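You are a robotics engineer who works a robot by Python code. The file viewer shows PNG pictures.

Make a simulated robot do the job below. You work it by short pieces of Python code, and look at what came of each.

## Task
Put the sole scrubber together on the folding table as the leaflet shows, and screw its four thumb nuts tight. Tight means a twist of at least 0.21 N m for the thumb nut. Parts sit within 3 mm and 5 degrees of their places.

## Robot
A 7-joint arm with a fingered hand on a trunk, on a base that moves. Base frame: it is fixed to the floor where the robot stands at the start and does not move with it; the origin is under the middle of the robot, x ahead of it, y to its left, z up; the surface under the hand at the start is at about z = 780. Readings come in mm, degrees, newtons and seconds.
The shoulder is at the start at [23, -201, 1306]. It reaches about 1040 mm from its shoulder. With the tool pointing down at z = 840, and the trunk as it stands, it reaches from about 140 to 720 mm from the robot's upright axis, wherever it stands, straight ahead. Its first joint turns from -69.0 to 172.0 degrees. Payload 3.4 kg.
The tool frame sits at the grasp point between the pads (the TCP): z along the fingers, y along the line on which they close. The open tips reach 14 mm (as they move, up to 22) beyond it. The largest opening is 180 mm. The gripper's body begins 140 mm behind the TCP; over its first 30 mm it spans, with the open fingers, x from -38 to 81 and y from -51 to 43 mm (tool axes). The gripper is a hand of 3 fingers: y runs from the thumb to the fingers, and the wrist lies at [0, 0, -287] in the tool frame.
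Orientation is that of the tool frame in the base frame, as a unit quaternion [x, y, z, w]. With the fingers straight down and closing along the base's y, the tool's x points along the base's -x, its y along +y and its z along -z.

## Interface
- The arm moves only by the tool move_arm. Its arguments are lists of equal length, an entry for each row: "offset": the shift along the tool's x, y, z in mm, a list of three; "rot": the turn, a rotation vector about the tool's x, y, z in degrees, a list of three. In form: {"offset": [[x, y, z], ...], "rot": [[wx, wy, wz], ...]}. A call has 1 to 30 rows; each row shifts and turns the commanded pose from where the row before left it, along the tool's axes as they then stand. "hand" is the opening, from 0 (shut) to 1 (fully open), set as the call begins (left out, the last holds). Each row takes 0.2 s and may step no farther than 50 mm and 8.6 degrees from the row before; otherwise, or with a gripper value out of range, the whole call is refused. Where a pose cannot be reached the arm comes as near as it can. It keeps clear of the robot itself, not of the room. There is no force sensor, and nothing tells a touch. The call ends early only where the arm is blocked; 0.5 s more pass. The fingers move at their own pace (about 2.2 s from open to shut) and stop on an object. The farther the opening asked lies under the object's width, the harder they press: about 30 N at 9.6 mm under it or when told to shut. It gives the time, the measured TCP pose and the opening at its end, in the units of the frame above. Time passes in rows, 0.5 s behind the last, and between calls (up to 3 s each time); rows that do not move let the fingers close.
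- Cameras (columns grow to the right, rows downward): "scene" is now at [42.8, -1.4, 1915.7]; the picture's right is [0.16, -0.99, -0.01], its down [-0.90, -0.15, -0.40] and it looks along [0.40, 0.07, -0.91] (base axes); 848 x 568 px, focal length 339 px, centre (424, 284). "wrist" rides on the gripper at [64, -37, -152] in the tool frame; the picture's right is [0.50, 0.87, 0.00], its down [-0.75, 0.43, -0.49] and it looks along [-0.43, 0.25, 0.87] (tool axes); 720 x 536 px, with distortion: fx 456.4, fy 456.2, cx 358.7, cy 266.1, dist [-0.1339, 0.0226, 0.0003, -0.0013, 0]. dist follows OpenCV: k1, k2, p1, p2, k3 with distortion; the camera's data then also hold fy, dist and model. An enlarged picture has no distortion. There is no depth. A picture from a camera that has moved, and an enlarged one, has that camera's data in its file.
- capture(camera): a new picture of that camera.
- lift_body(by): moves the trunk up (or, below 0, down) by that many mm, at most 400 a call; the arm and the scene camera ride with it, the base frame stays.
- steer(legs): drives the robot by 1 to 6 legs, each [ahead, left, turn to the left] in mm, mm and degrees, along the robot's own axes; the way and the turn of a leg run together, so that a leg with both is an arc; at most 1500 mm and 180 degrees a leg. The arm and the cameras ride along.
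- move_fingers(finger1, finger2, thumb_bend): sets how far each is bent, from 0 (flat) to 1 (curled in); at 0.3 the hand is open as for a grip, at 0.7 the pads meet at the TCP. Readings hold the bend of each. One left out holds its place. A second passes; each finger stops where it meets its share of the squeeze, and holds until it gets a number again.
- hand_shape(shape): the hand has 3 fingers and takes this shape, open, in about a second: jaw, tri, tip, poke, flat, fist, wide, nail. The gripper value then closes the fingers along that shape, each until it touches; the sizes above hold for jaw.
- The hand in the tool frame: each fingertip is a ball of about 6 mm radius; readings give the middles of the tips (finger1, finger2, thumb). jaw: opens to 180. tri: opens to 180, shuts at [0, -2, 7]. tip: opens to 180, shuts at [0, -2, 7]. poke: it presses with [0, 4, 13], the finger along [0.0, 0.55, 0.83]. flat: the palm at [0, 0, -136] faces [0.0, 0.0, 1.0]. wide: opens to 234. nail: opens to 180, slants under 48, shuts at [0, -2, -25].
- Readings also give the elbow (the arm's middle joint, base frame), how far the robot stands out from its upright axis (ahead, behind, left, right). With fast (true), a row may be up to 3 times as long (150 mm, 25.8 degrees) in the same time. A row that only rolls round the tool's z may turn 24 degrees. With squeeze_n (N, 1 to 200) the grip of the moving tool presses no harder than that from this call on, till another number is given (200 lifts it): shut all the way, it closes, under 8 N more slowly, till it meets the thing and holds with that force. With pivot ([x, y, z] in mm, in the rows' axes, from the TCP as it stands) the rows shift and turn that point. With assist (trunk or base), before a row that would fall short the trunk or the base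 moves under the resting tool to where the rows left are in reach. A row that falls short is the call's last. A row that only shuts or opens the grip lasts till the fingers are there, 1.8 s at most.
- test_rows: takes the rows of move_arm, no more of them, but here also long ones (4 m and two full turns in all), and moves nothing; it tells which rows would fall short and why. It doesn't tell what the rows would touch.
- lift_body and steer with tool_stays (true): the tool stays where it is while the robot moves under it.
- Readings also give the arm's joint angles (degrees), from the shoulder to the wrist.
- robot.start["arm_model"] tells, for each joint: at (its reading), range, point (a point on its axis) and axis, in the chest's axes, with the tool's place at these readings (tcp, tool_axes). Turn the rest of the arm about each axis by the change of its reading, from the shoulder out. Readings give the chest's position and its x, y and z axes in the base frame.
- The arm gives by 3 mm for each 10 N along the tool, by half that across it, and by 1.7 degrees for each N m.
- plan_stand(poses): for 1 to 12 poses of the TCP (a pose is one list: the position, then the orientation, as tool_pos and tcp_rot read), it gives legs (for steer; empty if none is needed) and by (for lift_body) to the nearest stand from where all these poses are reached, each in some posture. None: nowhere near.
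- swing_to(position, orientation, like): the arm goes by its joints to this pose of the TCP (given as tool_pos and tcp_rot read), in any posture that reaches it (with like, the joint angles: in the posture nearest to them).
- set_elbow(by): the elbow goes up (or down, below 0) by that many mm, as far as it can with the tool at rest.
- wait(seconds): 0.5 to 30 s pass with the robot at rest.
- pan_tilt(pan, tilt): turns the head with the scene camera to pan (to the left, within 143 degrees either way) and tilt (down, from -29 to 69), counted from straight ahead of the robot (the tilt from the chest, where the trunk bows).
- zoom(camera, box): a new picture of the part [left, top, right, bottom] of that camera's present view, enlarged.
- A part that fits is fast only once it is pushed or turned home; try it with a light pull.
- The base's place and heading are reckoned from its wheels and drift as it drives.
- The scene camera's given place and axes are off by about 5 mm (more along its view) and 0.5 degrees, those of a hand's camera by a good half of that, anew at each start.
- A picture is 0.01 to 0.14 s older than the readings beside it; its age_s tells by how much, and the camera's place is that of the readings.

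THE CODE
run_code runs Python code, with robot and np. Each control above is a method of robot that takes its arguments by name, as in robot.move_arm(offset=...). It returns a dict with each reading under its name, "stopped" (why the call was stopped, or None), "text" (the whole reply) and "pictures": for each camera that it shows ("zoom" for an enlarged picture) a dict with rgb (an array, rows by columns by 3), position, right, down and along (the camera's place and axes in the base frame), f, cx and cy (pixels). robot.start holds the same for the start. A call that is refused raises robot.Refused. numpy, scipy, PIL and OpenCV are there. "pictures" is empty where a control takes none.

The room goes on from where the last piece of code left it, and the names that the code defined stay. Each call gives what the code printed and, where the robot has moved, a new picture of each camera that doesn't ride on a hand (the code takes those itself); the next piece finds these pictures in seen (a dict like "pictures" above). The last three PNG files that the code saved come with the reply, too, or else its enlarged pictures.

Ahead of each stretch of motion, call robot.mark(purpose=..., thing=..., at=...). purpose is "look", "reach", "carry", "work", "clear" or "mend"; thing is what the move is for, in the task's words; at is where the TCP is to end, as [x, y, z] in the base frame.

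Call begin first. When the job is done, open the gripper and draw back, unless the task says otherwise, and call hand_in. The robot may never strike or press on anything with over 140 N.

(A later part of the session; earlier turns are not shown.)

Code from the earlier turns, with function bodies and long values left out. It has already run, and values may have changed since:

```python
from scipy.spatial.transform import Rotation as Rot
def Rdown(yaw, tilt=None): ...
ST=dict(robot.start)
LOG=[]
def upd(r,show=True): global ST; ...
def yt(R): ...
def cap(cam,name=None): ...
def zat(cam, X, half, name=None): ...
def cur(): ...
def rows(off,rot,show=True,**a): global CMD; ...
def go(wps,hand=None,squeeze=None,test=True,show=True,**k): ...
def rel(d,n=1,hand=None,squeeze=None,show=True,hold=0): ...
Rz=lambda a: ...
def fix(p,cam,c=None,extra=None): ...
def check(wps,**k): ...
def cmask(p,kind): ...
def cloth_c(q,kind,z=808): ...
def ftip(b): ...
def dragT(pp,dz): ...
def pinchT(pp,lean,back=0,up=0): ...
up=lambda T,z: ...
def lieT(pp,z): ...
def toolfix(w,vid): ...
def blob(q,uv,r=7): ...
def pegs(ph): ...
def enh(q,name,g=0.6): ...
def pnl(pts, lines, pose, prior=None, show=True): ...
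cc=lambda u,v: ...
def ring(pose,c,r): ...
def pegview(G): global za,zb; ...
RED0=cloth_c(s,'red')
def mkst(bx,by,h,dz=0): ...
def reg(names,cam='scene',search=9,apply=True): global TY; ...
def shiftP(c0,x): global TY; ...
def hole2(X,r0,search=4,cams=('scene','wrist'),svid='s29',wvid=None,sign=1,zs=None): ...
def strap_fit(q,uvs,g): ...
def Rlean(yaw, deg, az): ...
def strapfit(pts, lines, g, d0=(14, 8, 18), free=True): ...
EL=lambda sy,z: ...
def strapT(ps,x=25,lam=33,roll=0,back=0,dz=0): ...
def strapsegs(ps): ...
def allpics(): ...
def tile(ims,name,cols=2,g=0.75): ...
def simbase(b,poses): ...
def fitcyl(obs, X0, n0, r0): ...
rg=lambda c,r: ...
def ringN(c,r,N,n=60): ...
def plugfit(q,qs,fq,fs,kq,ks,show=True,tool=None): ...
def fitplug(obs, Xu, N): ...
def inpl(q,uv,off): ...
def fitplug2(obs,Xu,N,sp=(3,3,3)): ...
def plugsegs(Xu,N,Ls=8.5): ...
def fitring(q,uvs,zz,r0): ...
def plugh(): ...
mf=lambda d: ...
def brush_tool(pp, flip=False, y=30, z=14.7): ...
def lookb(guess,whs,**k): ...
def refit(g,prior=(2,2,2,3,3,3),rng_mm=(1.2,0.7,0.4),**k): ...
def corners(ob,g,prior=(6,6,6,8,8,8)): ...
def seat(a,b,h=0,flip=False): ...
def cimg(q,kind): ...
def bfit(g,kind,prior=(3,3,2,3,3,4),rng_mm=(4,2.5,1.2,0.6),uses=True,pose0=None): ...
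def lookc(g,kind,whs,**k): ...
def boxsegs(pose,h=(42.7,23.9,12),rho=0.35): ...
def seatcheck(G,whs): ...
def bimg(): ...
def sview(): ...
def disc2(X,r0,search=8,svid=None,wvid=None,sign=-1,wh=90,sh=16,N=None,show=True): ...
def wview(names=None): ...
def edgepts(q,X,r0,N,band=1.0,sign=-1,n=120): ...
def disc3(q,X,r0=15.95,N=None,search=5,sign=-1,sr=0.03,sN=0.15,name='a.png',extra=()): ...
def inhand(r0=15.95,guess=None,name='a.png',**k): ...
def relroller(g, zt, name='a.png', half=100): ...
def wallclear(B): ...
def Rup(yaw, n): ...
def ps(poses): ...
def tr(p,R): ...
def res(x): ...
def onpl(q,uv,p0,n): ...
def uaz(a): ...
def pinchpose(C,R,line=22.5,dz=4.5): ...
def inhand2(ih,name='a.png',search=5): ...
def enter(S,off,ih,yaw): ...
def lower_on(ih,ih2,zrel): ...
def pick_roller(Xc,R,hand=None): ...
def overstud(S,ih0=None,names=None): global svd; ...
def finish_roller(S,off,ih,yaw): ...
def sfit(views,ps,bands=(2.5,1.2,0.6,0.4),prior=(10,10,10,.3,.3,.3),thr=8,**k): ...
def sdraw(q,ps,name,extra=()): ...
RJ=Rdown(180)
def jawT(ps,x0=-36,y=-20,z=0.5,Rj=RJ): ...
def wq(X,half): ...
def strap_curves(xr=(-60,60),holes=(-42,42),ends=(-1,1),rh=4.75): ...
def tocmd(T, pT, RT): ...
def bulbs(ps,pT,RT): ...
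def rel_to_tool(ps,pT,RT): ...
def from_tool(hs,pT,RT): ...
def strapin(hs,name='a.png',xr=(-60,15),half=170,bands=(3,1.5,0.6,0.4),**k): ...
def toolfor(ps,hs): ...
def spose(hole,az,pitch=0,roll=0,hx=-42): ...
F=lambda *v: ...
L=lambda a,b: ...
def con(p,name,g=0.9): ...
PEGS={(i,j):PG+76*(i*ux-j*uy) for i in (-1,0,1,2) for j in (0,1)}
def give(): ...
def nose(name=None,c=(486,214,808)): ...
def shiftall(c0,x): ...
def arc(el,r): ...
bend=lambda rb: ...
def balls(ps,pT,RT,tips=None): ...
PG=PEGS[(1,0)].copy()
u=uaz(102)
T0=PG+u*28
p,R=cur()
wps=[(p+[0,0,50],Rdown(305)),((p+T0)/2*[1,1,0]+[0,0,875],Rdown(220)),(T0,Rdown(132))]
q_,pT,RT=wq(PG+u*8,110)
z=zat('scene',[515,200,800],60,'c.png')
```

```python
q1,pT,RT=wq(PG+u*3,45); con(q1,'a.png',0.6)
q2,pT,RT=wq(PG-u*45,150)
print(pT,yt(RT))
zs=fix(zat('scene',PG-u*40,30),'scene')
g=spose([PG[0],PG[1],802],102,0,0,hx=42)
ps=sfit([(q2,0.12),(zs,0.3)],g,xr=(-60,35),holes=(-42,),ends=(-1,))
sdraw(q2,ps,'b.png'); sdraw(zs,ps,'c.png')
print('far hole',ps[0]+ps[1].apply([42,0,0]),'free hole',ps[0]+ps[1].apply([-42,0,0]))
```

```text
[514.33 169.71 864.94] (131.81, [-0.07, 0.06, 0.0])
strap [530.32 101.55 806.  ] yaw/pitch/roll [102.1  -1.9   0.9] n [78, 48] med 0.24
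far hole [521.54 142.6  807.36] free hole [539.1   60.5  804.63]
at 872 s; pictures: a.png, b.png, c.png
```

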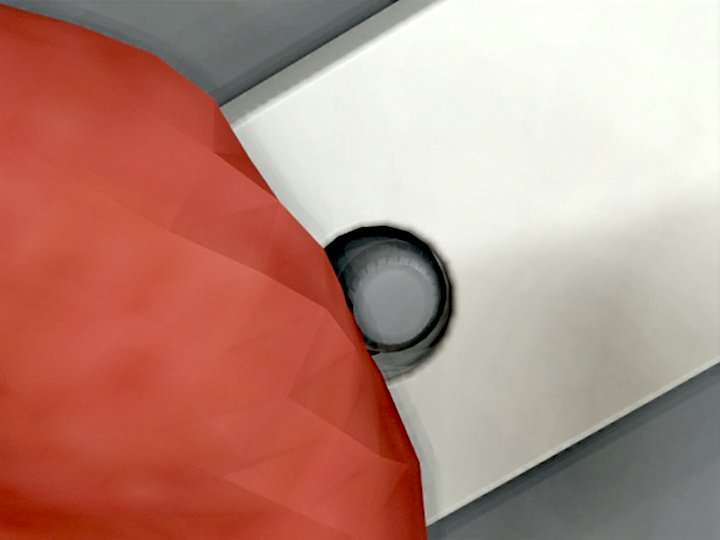

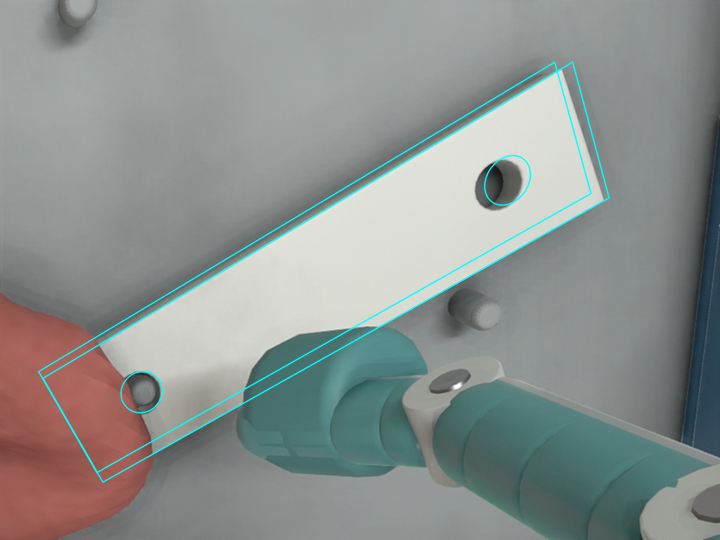

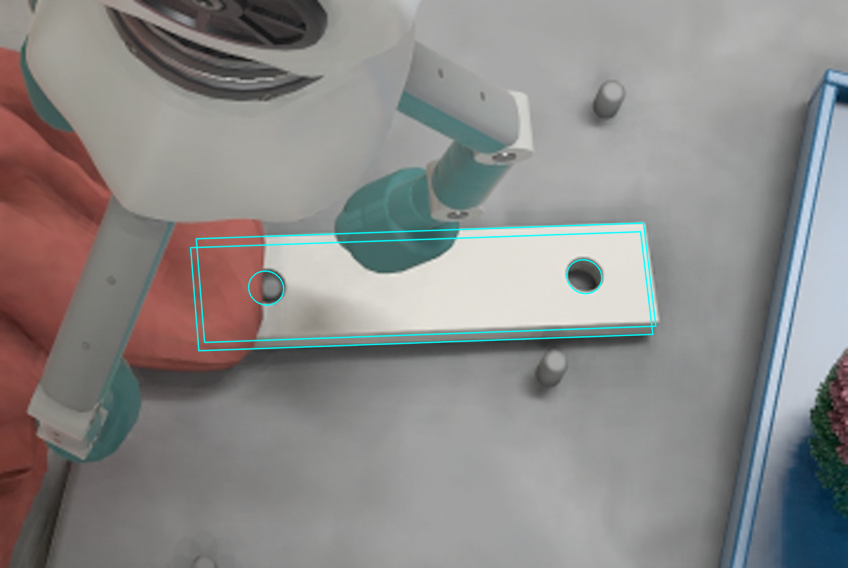

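```python
robot.mark(purpose='mend',thing='red shirt caught on white strap',at=[518.1,168.4,810])
r=upd(robot.move_fingers(finger1=0.38,finger2=0.52,thumb_bend=0.52))
r=go([([518.1,168.4,824],Rdown(132))],v=20)
r=rel([0,0,-14],4)
w=cap('wrist','a.png')
q1,pT,RT=wq(PG+u*3,80); con(q1,'b.png',0.6); print(pT,yt(RT))
z=zat('scene',[522,141,800],35,'c.png')
```

```text
t 873.3 stop None pos [515.6, 169.5, 866.5] yaw/tilt (131.95, [0.0, 0.0, 0.0]) gap 93.8 bend [0.38, 0.52, 0.52] 
  tips [[66.8, 38.9, 7.5], [-40.6, 23.1, 7.1], [0.2, -46.9, 6.8]] 
  q [63.5, 29.6, -97.8, 102.3, -117.9, 75.8, 36.3] elb [480.4, -169.7, 1256.2] base [148.8, 194.5, -0.1] chest [151.8, 189.5, 1417.1]
t 874.8 stop None pos [519.5, 168.7, 823.8] yaw/tilt (131.95, [-0.1, 0.05, 0.0]) gap 95.1 bend [0.38, 0.52, 0.52] 
  tips [[68.4, 38.8, 7.7], [-40.6, 23.1, 7.1], [0.2, -46.9, 6.8]] 
  q [60.5, 28.1, -99.6, 97.0, -120.3, 71.7, 34.6] elb [476.0, -160.0, 1241.9] base [148.8, 194.5, -0.1] chest [152.2, 189.2, 1420.2]
  cmd [518.1 168.4 824. ] (132.0, [0.0, 0.0, 0.0]) meas-cmd [ 1.4  0.3 -0.2] [-0.1   0.05 -0.05]
t 876.2 stop None pos [518.8, 168.8, 812.6] yaw/tilt (131.84, [-0.86, -0.24, -0.0]) gap 96.5 bend [0.37, 0.52, 0.52] 
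  tips [[69.8, 39.5, 7.5], [-40.6, 23.1, 7.1], [0.2, -46.9, 6.8]] 
  q [59.8, 27.0, -100.0, 95.2, -121.3, 71.5, 34.6] elb [471.8, -151.4, 1233.6] base [148.8, 194.5, -0.1] chest [150.6, 190.1, 1419.5]
  cmd [518.1 168.4 810. ] (132.0, [0.0, 0.0, 0.0]) meas-cmd [0.7 0.4 2.6] [-0.86 -0.24 -0.16]
[516.84 169.75 813.85] (131.93, [-0.95, -0.08, -0.0])
at 878 s; pictures: scene, a.png, b.png, c.png
```

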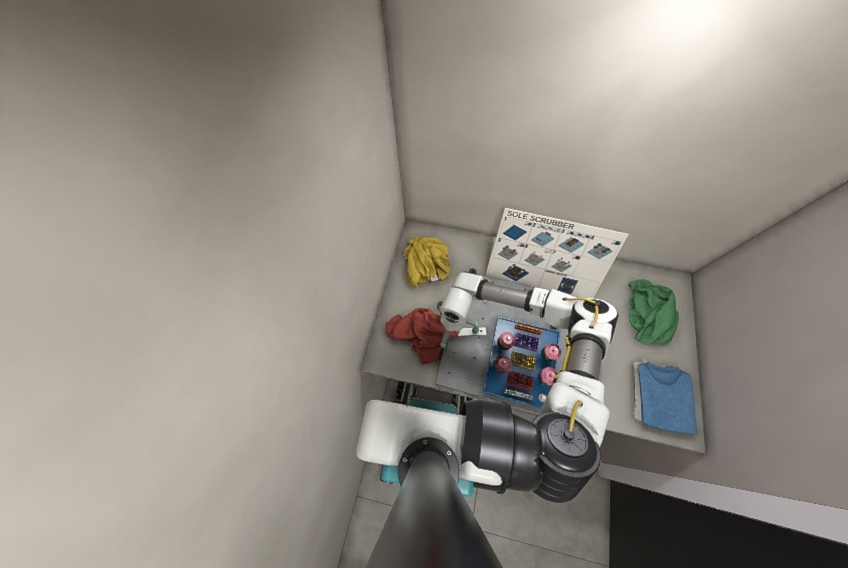

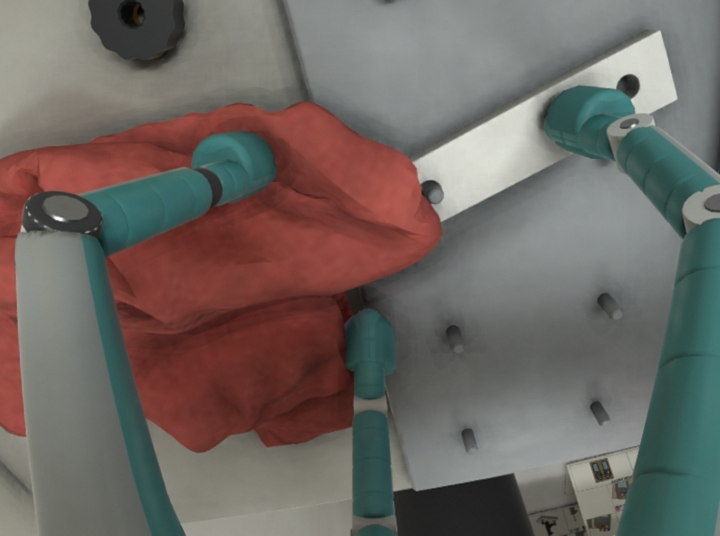

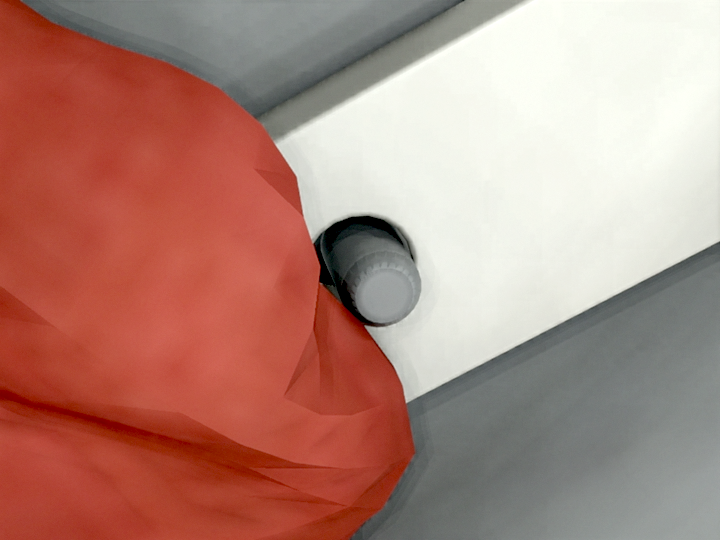

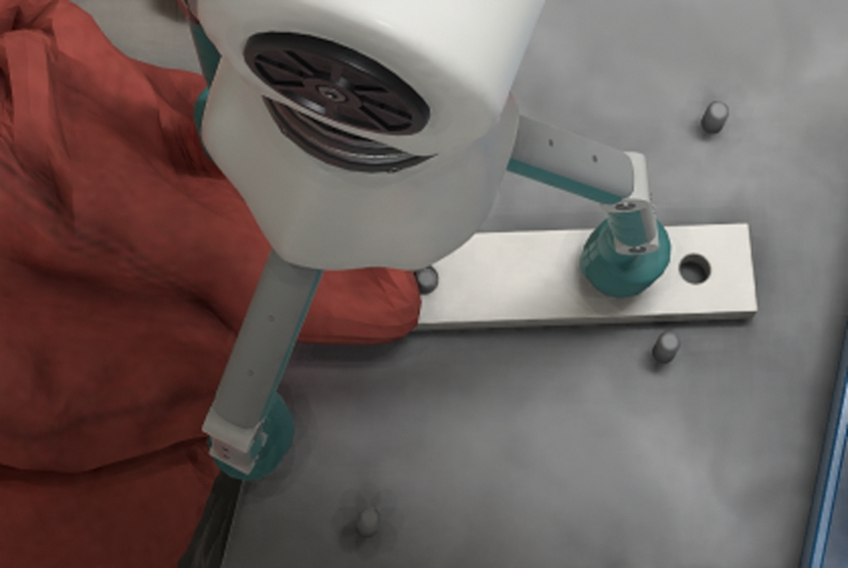

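```python
r=upd(robot.move_fingers(finger2=0.72,thumb_bend=0.72))
w=cap('wrist','a.png')
q1,pT,RT=wq(PG+u*15,110); con(q1,'b.png',0.6); print(pT,yt(RT))
r=upd(robot.wait(seconds=0.5))
```

```text
t 883.0 stop None pos [519.2, 169.0, 812.7] yaw/tilt (131.84, [-0.86, -0.24, -0.0]) gap 79.6 bend [0.35, 0.68, 0.67] 
  tips [[74.0, 41.6, 7.4], [-9.4, 5.3, 5.6], [0.1, -15.7, 7.9]] 
  q [59.8, 27.0, -100.0, 95.2, -121.3, 71.4, 34.6] elb [471.8, -151.4, 1233.6] base [148.8, 194.5, -0.1] chest [150.5, 190.5, 1419.4]
[518.33 169.94 813.84] (131.82, [-0.66, -0.17, -0.0])
t 885.2 stop None pos [519.2, 169.3, 812.8] yaw/tilt (131.84, [-0.81, -0.14, -0.0]) gap 81.1 bend [0.33, 0.69, 0.69] 
  tips [[78.6, 44.0, 7.1], [-6.4, 8.2, 8.3], [0.2, -10.3, 7.5]] 
  q [59.7, 27.1, -99.9, 95.2, -121.3, 71.3, 34.5] elb [476.8, -150.8, 1233.3] base [148.8, 194.5, -0.1] chest [150.7, 190.1, 1419.0]
at 885 s; pictures: scene, a.png, b.png
```

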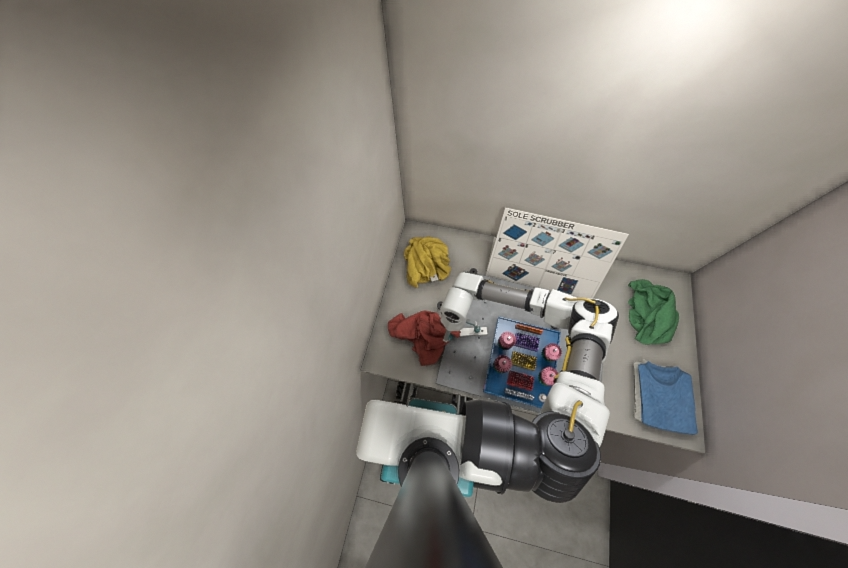

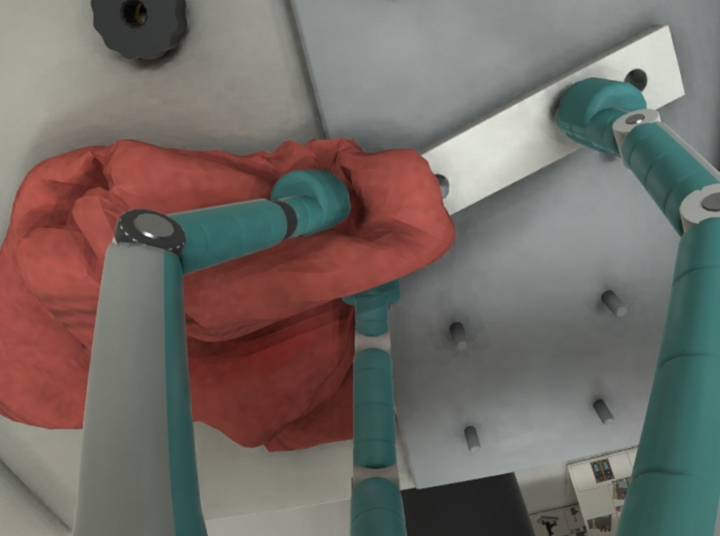

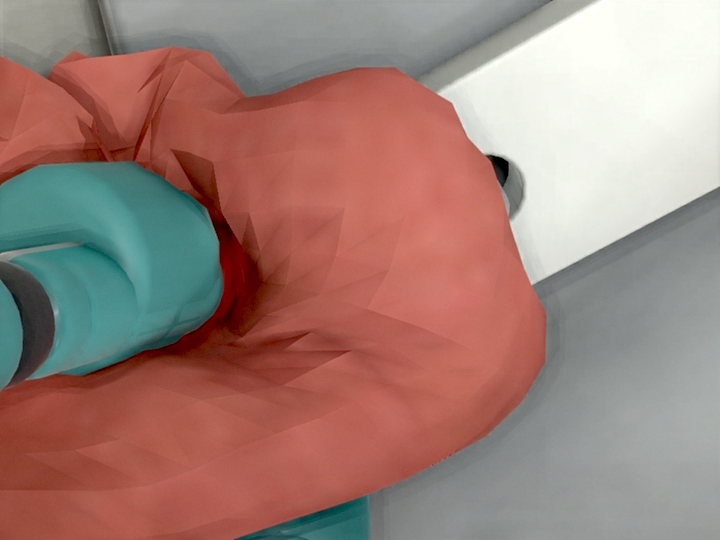

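```python
def turn_about(piv,axis,deg,n,shift=(0,0,0),**a):
    p,R=cur(); off=[];rot=[]; p0,R0=p,R; ax=np.array(axis,float)/np.linalg.norm(axis)
    for i in range(1,n+1):
        D=Rot.from_rotvec(ax*np.radians(deg*i/n)); p2=piv+D.apply(p0-piv)+np.array(shift,float)*i/n; R2=D*R0
        off.append(R.inv().apply(p2-p)); rot.append(np.degrees((R.inv()*R2).as_rotvec())); p,R=p2,R2
    t=robot.test_rows(offset=[o.tolist() for o in off],rot=[o.tolist() for o in rot])
    if 'every row' not in t['text']: print(t['text']); raise RuntimeError('reach')
    return rows(off,rot,**a)
p,R=cur(); piv=p+R.apply(np.array(ST['fingertips'][0])*[1.04,1.04,1]); axL=np.cross(u,[0,0,1]); print(piv,axL)
r=turn_about(piv,axL,20,7)
w=cap('wrist','a.png')
q1,pT,RT=wq(PG+u*10+[0,0,8],110); con(q1,'b.png',0.6); print(pT,yt(RT))
z=zat('scene',[522,141,800],35,'c.png')
```

```text
[538.79  77.03 802.9 ] [ 0.98  0.21 -0.  ]
t 889.8 stop None pos [520.3, 160.9, 844.2] yaw/tilt (131.91, [18.15, 3.38, 0.0]) gap 85.1 bend [0.31, 0.69, 0.69] 
  tips [[85.0, 42.9, 7.2], [-6.4, 8.2, 8.3], [-0.9, -9.7, 8.4]] 
  q [56.5, 41.8, -94.4, 98.9, -107.3, 54.7, 16.0] elb [425.8, -240.2, 1246.8] base [148.7, 194.4, -0.1] chest [150.3, 188.5, 1419.7]
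  cmd [519.78 160.5  841.61] (132.0, [19.56, 4.16, 0.0]) meas-cmd [0.52 0.4  2.59] [-1.42 -0.74 -0.17]
[518.64 160.8  844.54] (131.9, [18.19, 3.47, 0.0])
at 890 s; pictures: scene, a.png, b.png, c.png
```

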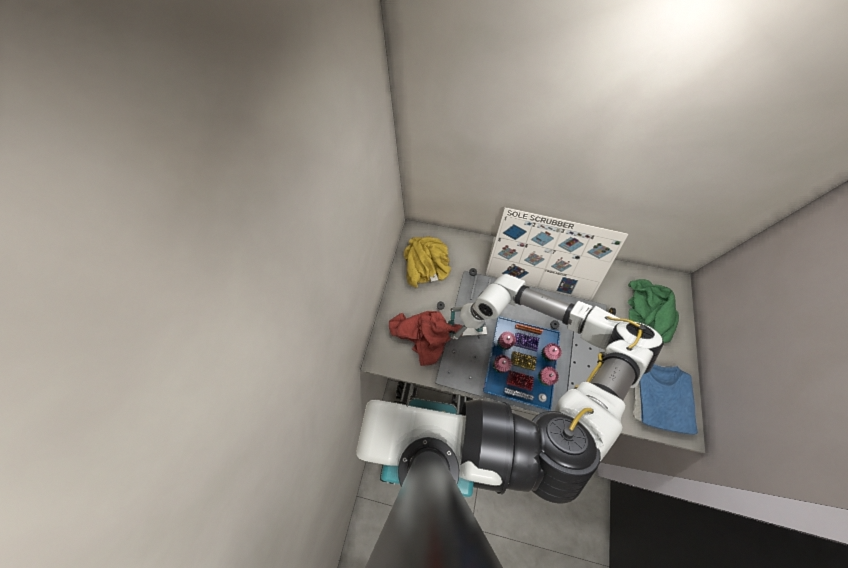

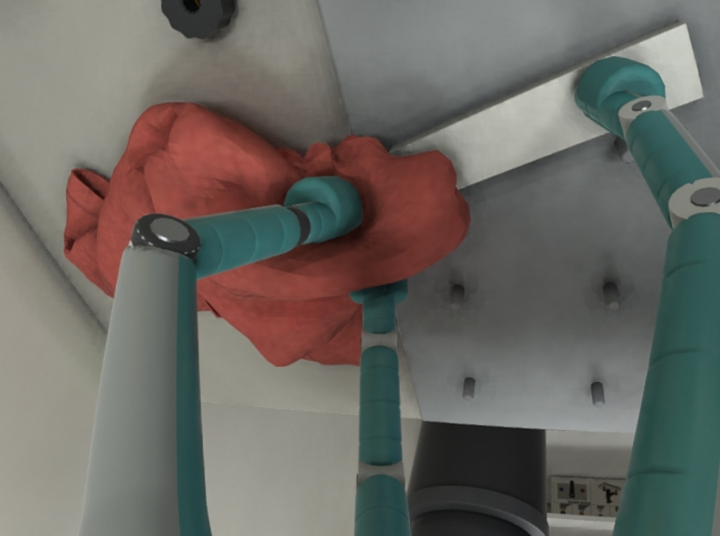

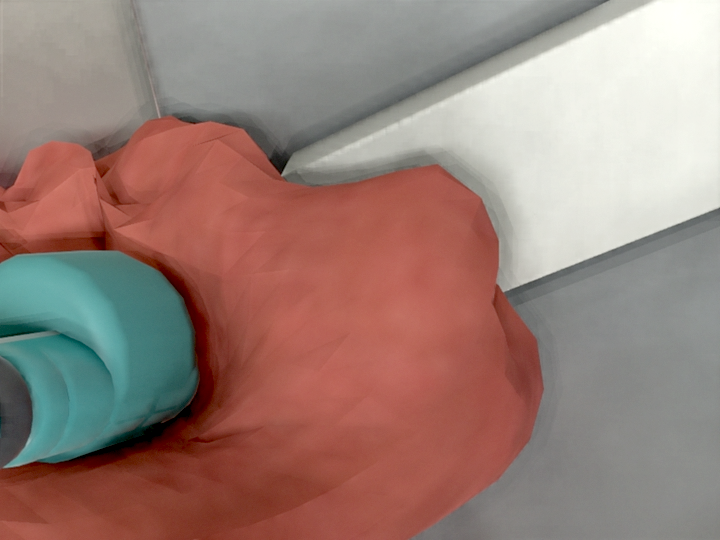

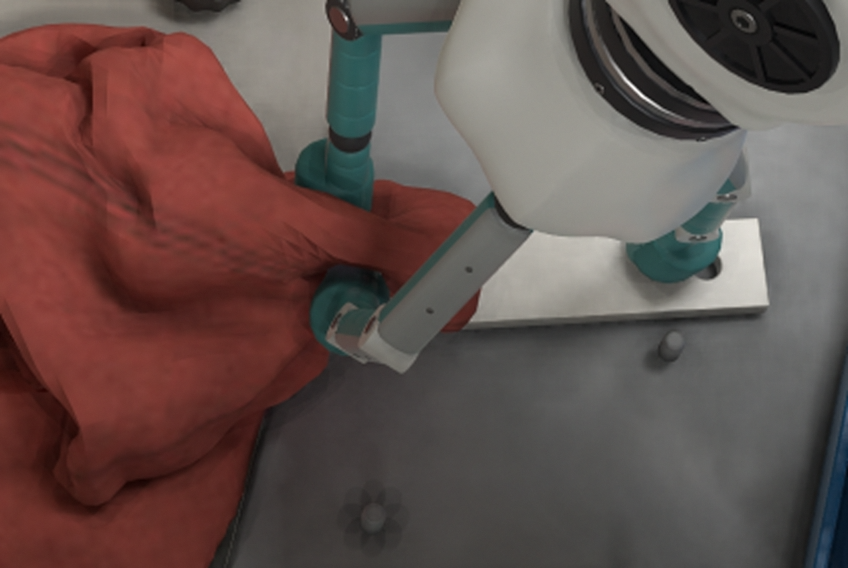

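```python
r=turn_about(piv,axL,14,5,shift=(0,0,0.5))
w=cap('wrist','a.png')
q1,pT,RT=wq(PG+u*10+[0,0,8],110); con(q1,'b.png',0.6); print(pT,yt(RT))
z=zat('scene',[522,141,800],35,'c.png')
```

```text
t 891.3 stop None pos [523.7, 147.1, 865.4] yaw/tilt (131.72, [31.47, 6.63, 0.0]) gap 83.9 bend [0.31, 0.69, 0.69] 
  tips [[82.7, 43.1, 7.8], [-6.4, 8.2, 8.3], [-0.9, -9.7, 8.4]] 
  q [50.5, 49.6, -89.5, 95.8, -87.8, 46.8, -7.4] elb [382.4, -277.5, 1244.7] base [148.8, 194.4, -0.1] chest [149.6, 187.8, 1418.2]
  cmd [522.26 148.85 861.67] (132.0, [33.26, 7.07, 0.0]) meas-cmd [ 1.44 -1.75  3.73] [-1.82 -0.28 -0.25]
[522.45 146.37 864.24] (131.83, [31.56, 6.64, 0.0])
at 891 s; pictures: scene, a.png, b.png, c.png
```

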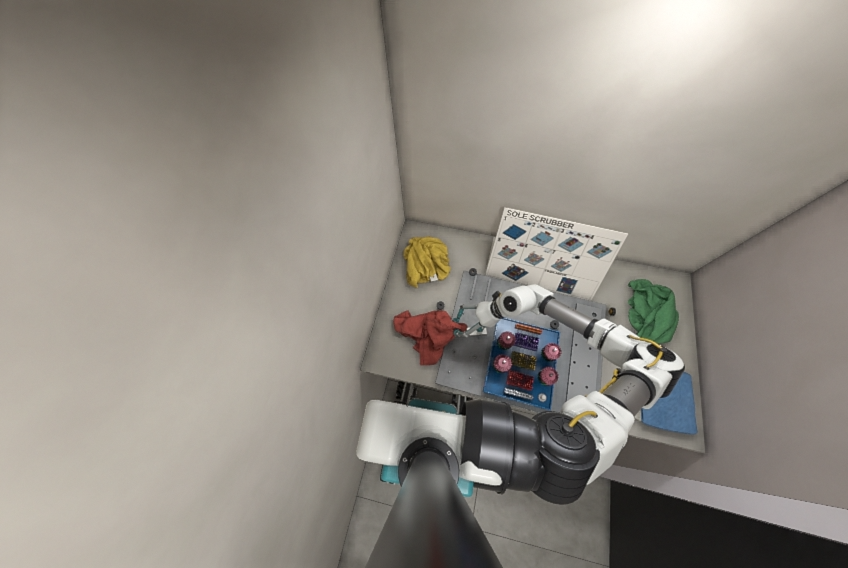

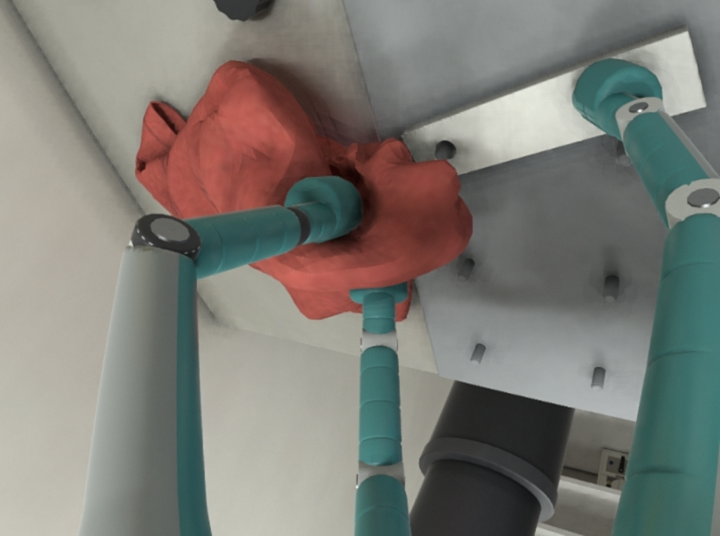

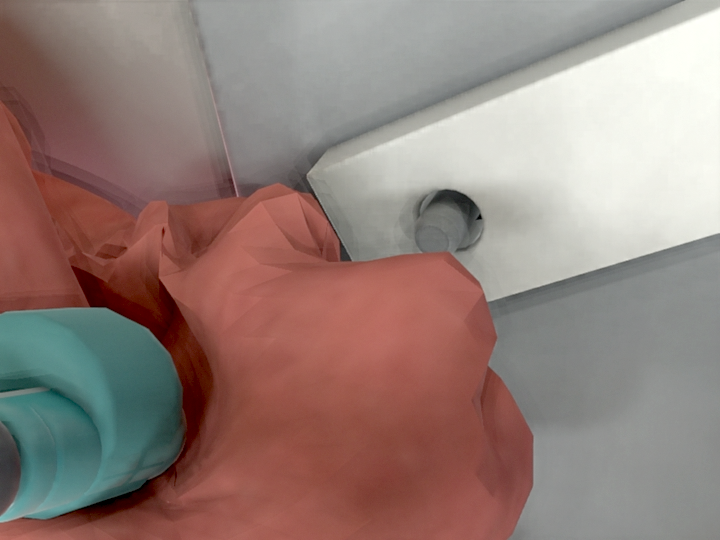

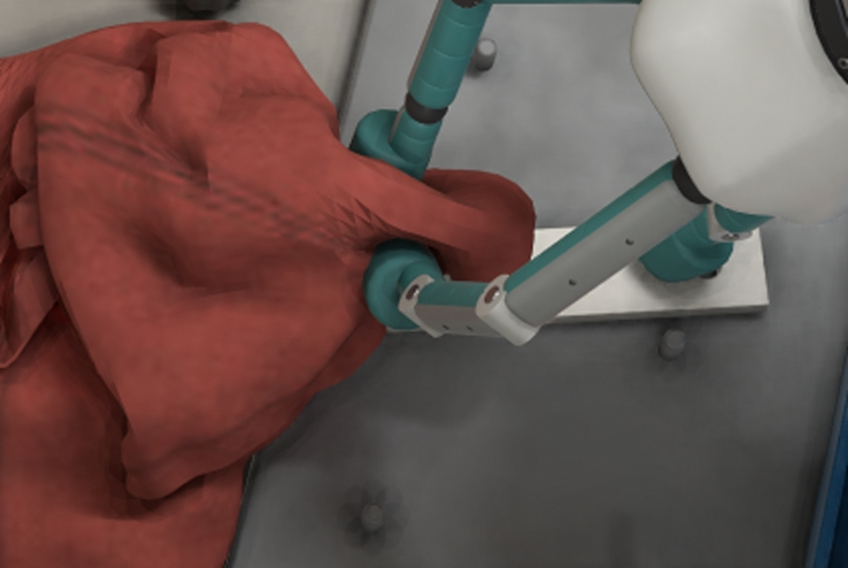

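```python
zs=fix(zat('scene',[520,270,800],75,'a.png'),'scene')
print(cloth_c(zs,'red',812),RED0)
p,R=cur()
wps=[(p+u*25+[0,0,12],Rot.from_rotvec(axL*np.radians(28))*Rdown(132)),(np.array([508,222,845.]),Rdown(132,axL*8))]
check(wps,v=25,w=5)
```

```text
(array([498.22, 251.59, 812.  ]), array([378.05, 112.74, 812.  ]), array([592.43, 385.62, 812.  ])) (array([489.55, 298.22, 808.  ]), array([388.83, 209.41, 808.  ]), array([581.21, 392.36, 808.  ]))
rows 8 q end [  61.   27.  -98.   98. -116.   67.   34.] err 0.1 clear {'right': (374, 'elbow'), 'left': (214, 'hand'), 'far': (321, 'wrist'), 'table': (176, 'cam')} | every row is in reach
at 891 s; pictures: scene, a.png
```

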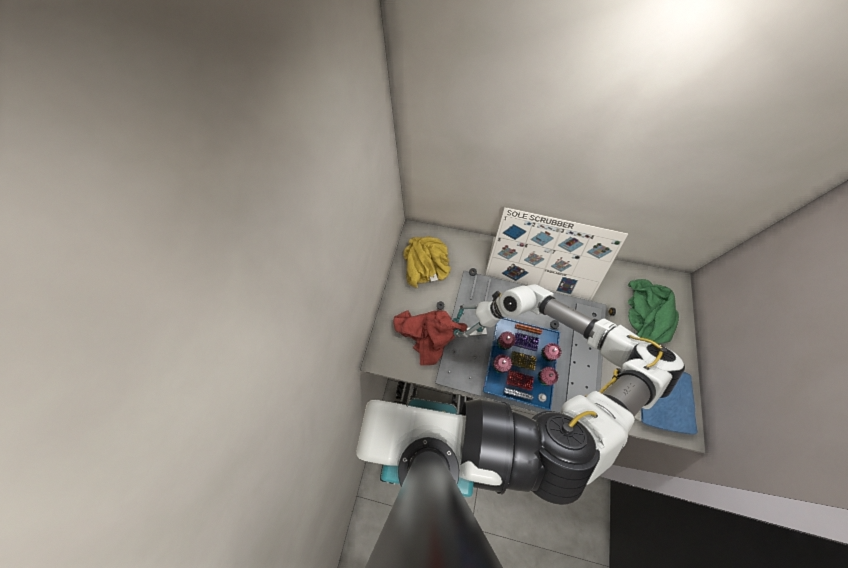

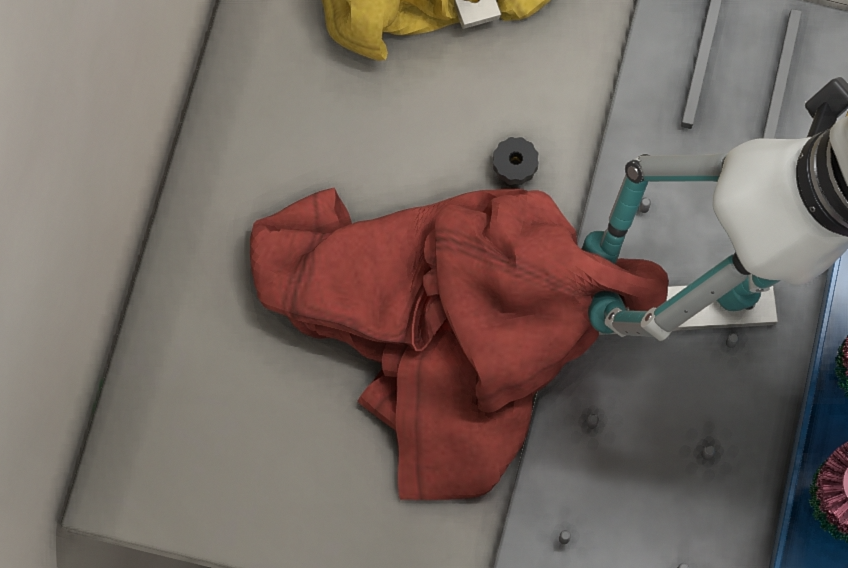

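```python
robot.mark(purpose='carry',thing='red shirt',at=[508,226,832])
wps=[(p+u*22+[0,0,12],Rot.from_rotvec(axL*np.radians(30))*Rdown(132)),(np.array([510,212,850.]),Rdown(132,axL*8)),(np.array([508,226,832.]),Rdown(132))]
r=go(wps,v=22,w=5)
w=cap('wrist','a.png')
zs=fix(zat('scene',[520,240,800],75,'b.png'),'scene')
print(cloth_c(zs,'red',808))
```

```text
t 893.8 stop None pos [508.8, 225.3, 832.4] yaw/tilt (132.1, [0.3, 0.12, 0.0]) gap 84.0 bend [0.31, 0.69, 0.69] 
  tips [[83.9, 43.2, 7.8], [-6.4, 8.2, 8.3], [-0.9, -9.7, 8.4]] 
  q [61.3, 20.4, -100.2, 94.3, -119.5, 73.3, 38.9] elb [490.8, -110.4, 1235.2] base [148.8, 194.5, -0.1] chest [150.1, 189.6, 1421.6]
  cmd [508. 226. 832.] (132.0, [0.0, 0.0, 0.0]) meas-cmd [ 0.8 -0.7  0.4] [0.3  0.12 0.1 ]
(array([480.34, 274.63, 808.  ]), array([376.81, 181.31, 808.  ]), array([575.29, 389.87, 808.  ]))
at 894 s; pictures: scene, a.png, b.png
```

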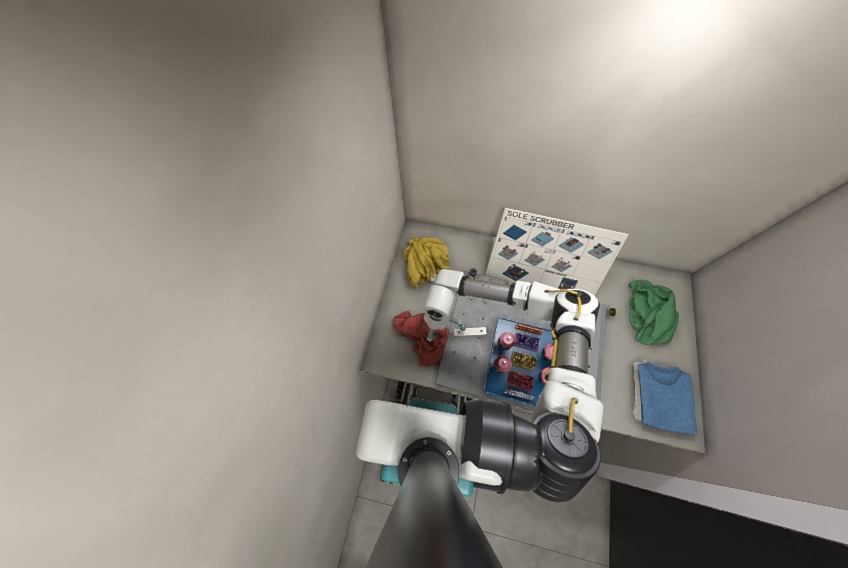

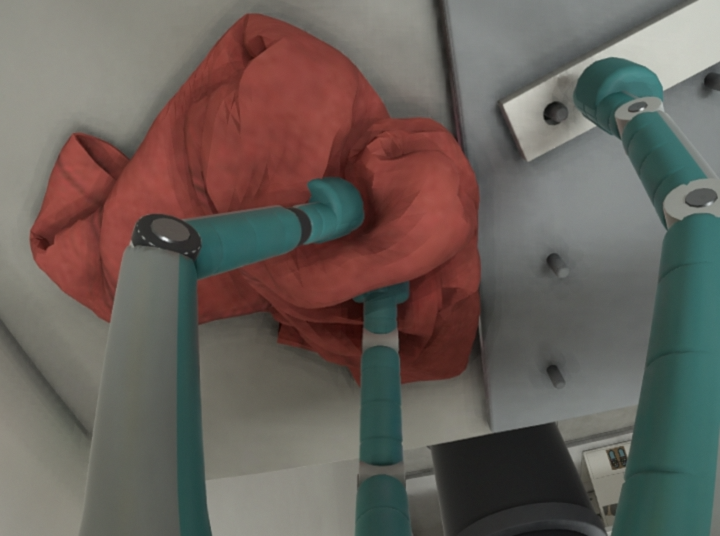

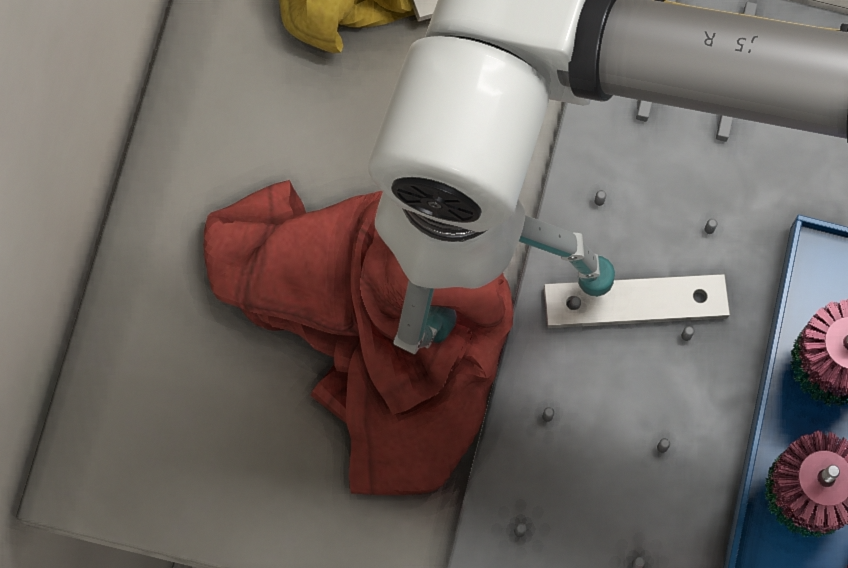

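```python
robot.mark(purpose='carry',thing='red shirt',at=[508,262,826])
r=go([(np.array([508,262,826.]),Rdown(132))],v=18)
robot.mark(purpose='clear',thing='red shirt',at=[512,250,885])
r=upd(robot.move_fingers(finger1=0.5,finger2=0.54,thumb_bend=0.54))
w=cap('wrist','a.png')
zs=fix(zat('scene',[520,240,800],75,'b.png'),'scene')
print(cloth_c(zs,'red',808))
```

```text
t 895.7 stop None pos [508.7, 262.3, 825.9] yaw/tilt (132.1, [0.26, 0.01, 0.0]) gap 84.0 bend [0.31, 0.69, 0.69] 
  tips [[83.9, 43.2, 7.8], [-6.4, 8.2, 8.3], [0.0, -8.1, 7.7]] 
  q [60.2, 15.1, -99.7, 89.9, -119.9, 74.0, 39.8] elb [496.1, -75.4, 1227.4] base [148.8, 194.5, -0.1] chest [150.1, 189.7, 1421.6]
  cmd [508. 262. 826.] (132.0, [0.0, 0.0, 0.0]) meas-cmd [ 0.7  0.3 -0.1] [0.26 0.01 0.1 ]
t 897.1 stop None pos [508.6, 262.4, 825.8] yaw/tilt (132.1, [0.26, 0.01, 0.0]) gap 79.8 bend [0.42, 0.54, 0.55] 
  tips [[59.4, 34.1, 11.8], [-36.0, 21.0, 8.1], [0.4, -40.5, 6.8]] 
  q [60.2, 15.1, -99.7, 89.9, -119.9, 74.0, 39.8] elb [496.1, -75.4, 1227.4] base [148.8, 194.5, -0.1] chest [150.1, 189.9, 1421.6]
(array([481.61, 312.5 , 808.  ]), array([377.14, 218.54, 808.  ]), array([572.5 , 428.48, 808.  ]))
at 897 s; pictures: scene, a.png, b.png
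```

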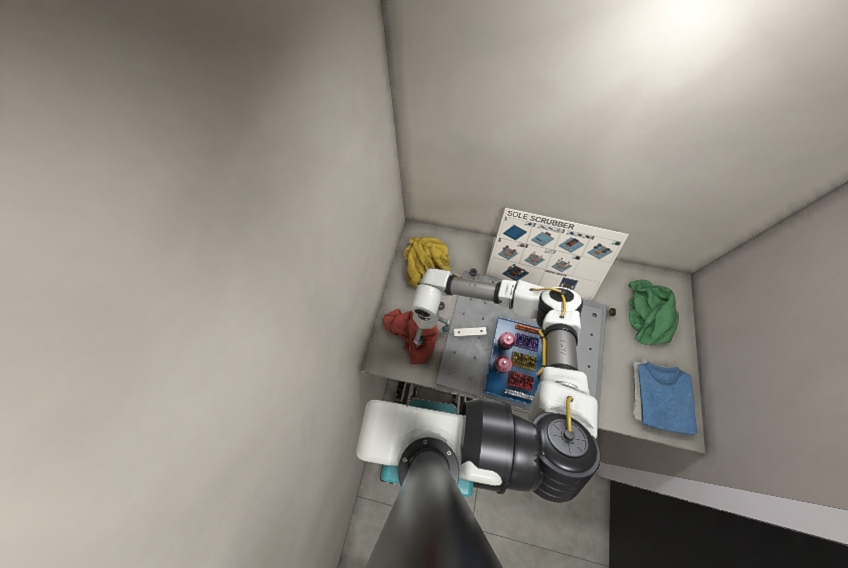

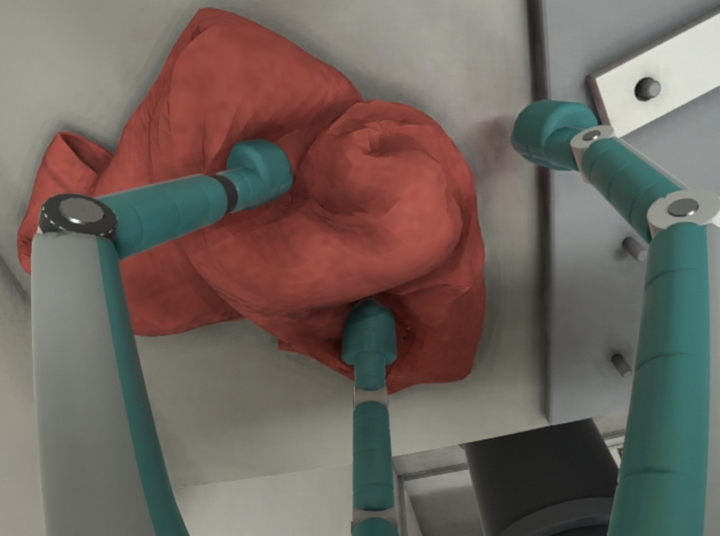

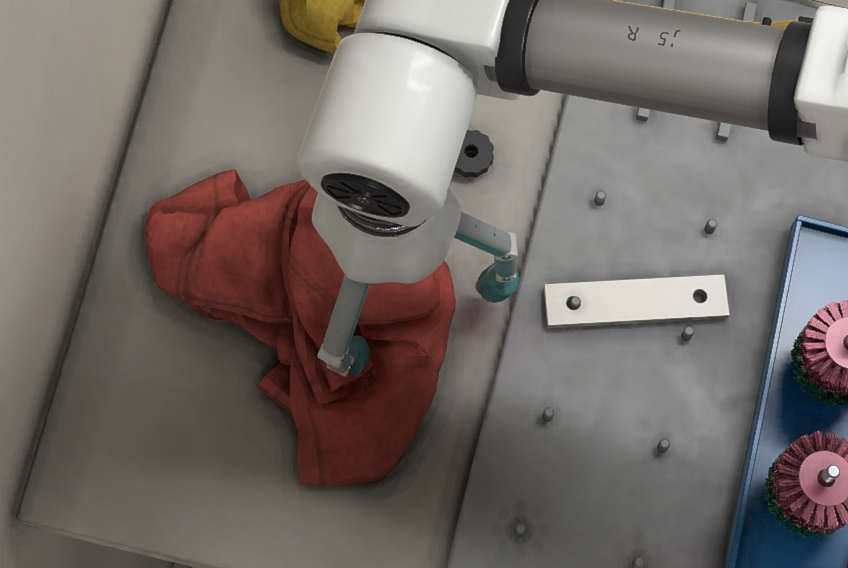

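```python
from collections import Counter
print(Counter(l.get('shape') for l in LOG))
seen_=set()
for l in LOG:
    if l.get('shape')=='nail':
        k=round(l['finger_gap']/3)
        if k not in seen_: seen_.add(k); print(l['time'],l['finger_gap'],l['bend'],l['fingertips'],l['tool_pos'])
q2,pT,RT=wq(PG-u*20+[0,0,-5],120)
zs=fix(zat('scene',PG-u*40,30),'scene')
g=spose([PG[0],PG[1],796.5],102,0,0,hx=42)
ps=sfit([(zs,0.3)],g,prior=(10,10,0.05,.002,.002,.3))
sdraw(q2,ps,'b.png'); sdraw(zs,ps,'c.png')
print('far hole',ps[0]+ps[1].apply([42,0,0]),'free hole',ps[0]+ps[1].apply([-42,0,0]))
print(ps[1].inv().apply(PEGS[(1,1)]-ps[0]))
```

```text
Counter({'jaw': 201, 'fingers': 171})
strap [533.59  99.42 796.5 ] yaw/pitch/roll [102.6   0.4   1.3] n [187] med 0.23
far hole [524.42 140.41 796.18] free hole [542.76  58.44 796.82]
[-29.58  25.42   4.68]
at 897 s; pictures: b.png, c.png
```

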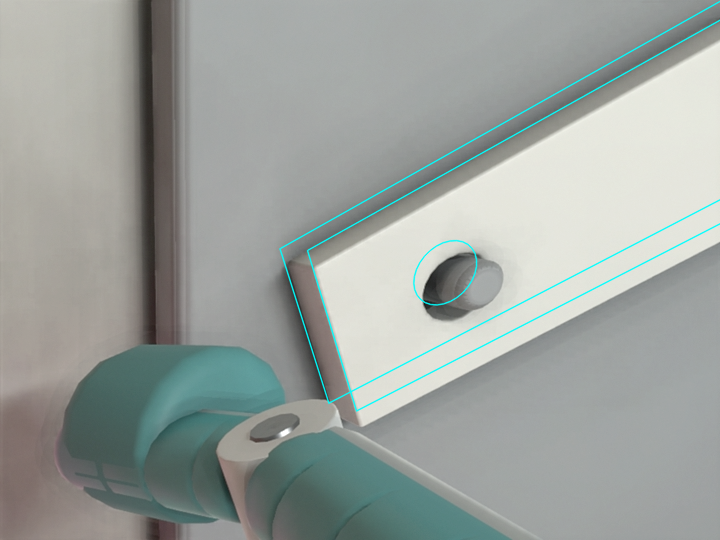

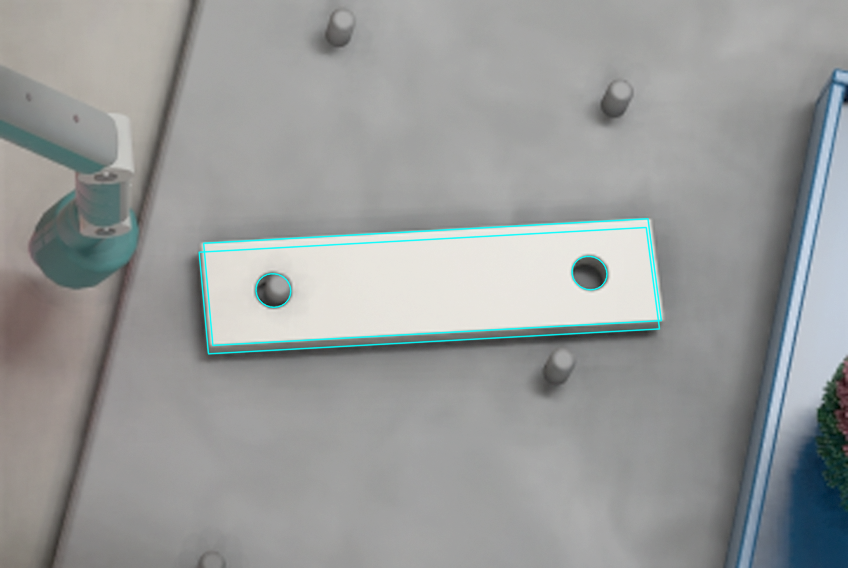

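```python
def toolS(ps,x=0,y=-5.25,z=8.5,single='f2',side=1):
    # level tool over a strap; the single finger stands on the strap's side*y
    az=ps[1].as_euler('ZYX',degrees=True)[0]; a=az+90*side; yaw=a-{'f2':30,'f1':150,'th':270}[single]
    return ps[0]+Rz(az).apply([x,y*side,z]),Rdown(yaw)
psR=(ps[0].copy(),Rz(102.6)); T=toolS(psR,y=-8.5,z=50); print(T[0],yt(T[1]))
robot.mark(purpose='reach',thing='white strap',at=toolS(psR)[0].tolist())
p,R=cur()
r=go([(p+[0,-3,45],R)],v=25,vend=0.9)
w=cap('wrist','a.png'); print(ST['bend'])
zs=fix(zat('scene',[520,240,800],75,'b.png'),'scene')
```

```text
[541.88 101.28 846.5 ] (162.6, [0.0, 0.0, 0.0])
t 898.6 stop None pos [509.3, 259.5, 872.4] yaw/tilt (132.1, [0.26, 0.01, 0.0]) gap 66.3 bend [0.5, 0.54, 0.54] 
  tips [[44.4, 26.1, 8.3], [-37.6, 21.1, 7.2], [0.0, -43.5, 6.9]] 
  q [63.6, 16.7, -97.8, 95.2, -117.3, 77.9, 41.4] elb [506.7, -85.9, 1250.1] base [148.8, 194.5, -0.1] chest [150.2, 190.0, 1421.6]
  cmd [508. 259. 871.] (132.0, [0.0, 0.0, 0.0]) meas-cmd [1.3 0.5 1.4] [0.26 0.01 0.1 ]
[0.5, 0.54, 0.54]
at 899 s; pictures: scene, a.png, b.png
```

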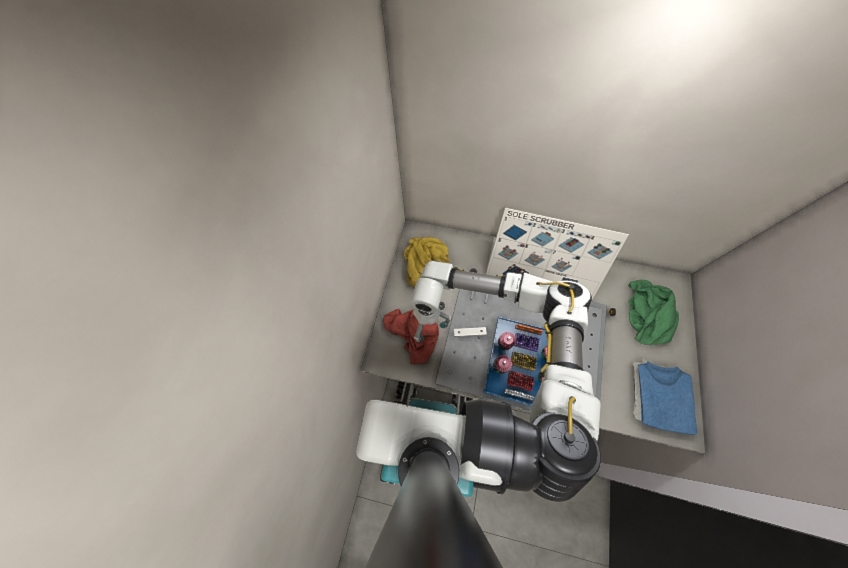

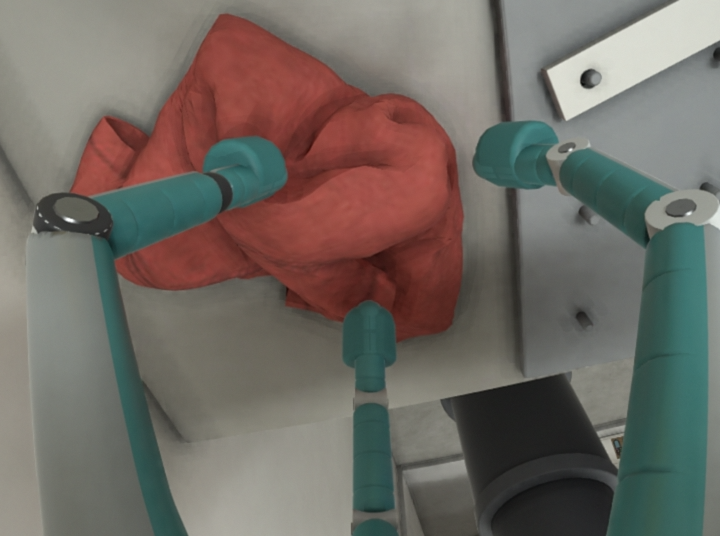

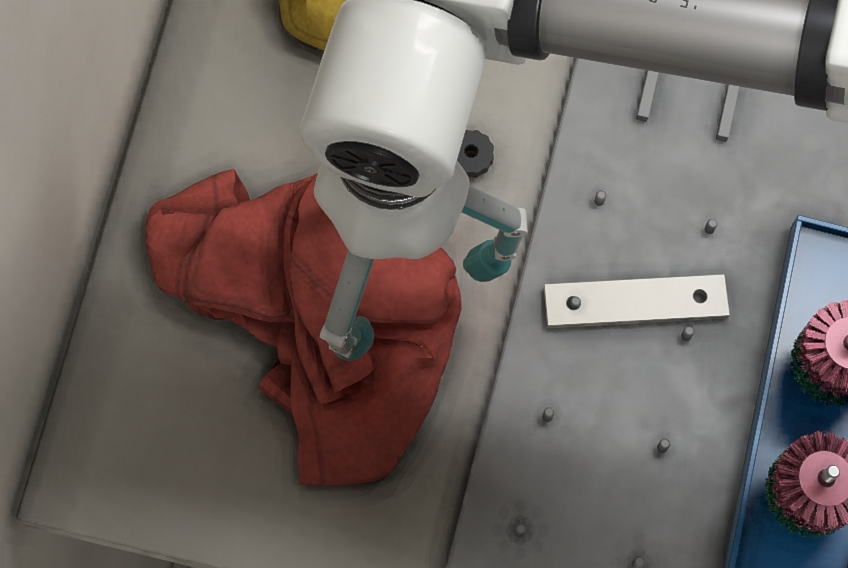

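```python
T=toolS(psR,y=-8.5,z=36)
r=go([(np.array([530,150,866.]),Rdown(152)),T],v=35)
r=upd(robot.move_fingers(finger1=0.6,finger2=0.55,thumb_bend=0.6))
w=cap('wrist','a.png')
q2,pT,RT=wq(psR[0],200)
ps=sfit([(q2,0.12)],psR,bands=(4,2.5,1.2,0.6,0.4),prior=(10,10,5,.02,.02,.3))
sdraw(q2,ps,'b.png'); print(pT,yt(RT)); balls(ps,pT,RT)
zs=fix(zat('scene',[490,298,800],75,'c.png'),'scene'); print(cloth_c(zs,'red',808))
```

```text
t 900.9 stop None pos [543.1, 99.7, 832.9] yaw/tilt (162.75, [-0.08, 0.24, 0.0]) gap 66.3 bend [0.5, 0.54, 0.54] 
  tips [[44.4, 26.1, 8.3], [-37.6, 21.1, 7.2], [0.0, -43.5, 6.9]] 
  q [67.6, 35.9, -106.2, 98.2, -114.4, 65.1, -1.9] elb [472.6, -204.9, 1283.7] base [148.8, 194.5, -0.1] chest [150.6, 188.8, 1417.2]
  cmd [541.88 101.28 832.5 ] (162.6, [0.0, 0.0, 0.0]) meas-cmd [ 1.22 -1.58  0.4 ] [-0.08  0.24  0.15]
t 901.7 stop None pos [543.4, 99.8, 832.9] yaw/tilt (162.75, [-0.1, 0.13, 0.0]) gap 35.7 bend [0.6, 0.55, 0.6] 
  tips [[26.4, 15.0, 7.9], [-34.9, 20.7, 6.9], [0.0, -28.7, 6.7]] 
  q [67.6, 35.8, -106.2, 98.2, -114.4, 65.1, -1.8] elb [472.6, -204.9, 1283.7] base [148.8, 194.5, -0.1] chest [150.6, 188.8, 1417.2]
strap [532.05 100.68 799.64] yaw/pitch/roll [102.5  -0.4  -1. ] n [133] med 0.49
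[541.71 102.06 832.31] (162.61, [0.04, 0.17, 0.0])
f1 strap frame [-26.7 -25.5  24.5] z 824.3
f2 strap frame [-1.1 30.4 26.4] z 825.5
th strap frame [ 24.4 -24.5  25.4] z 825.6
(array([494.49, 304.23, 808.  ]), array([378.85, 212.74, 808.  ]), array([603.19, 429.19, 808.  ]))
at 902 s; pictures: scene, a.png, b.png, c.png
```

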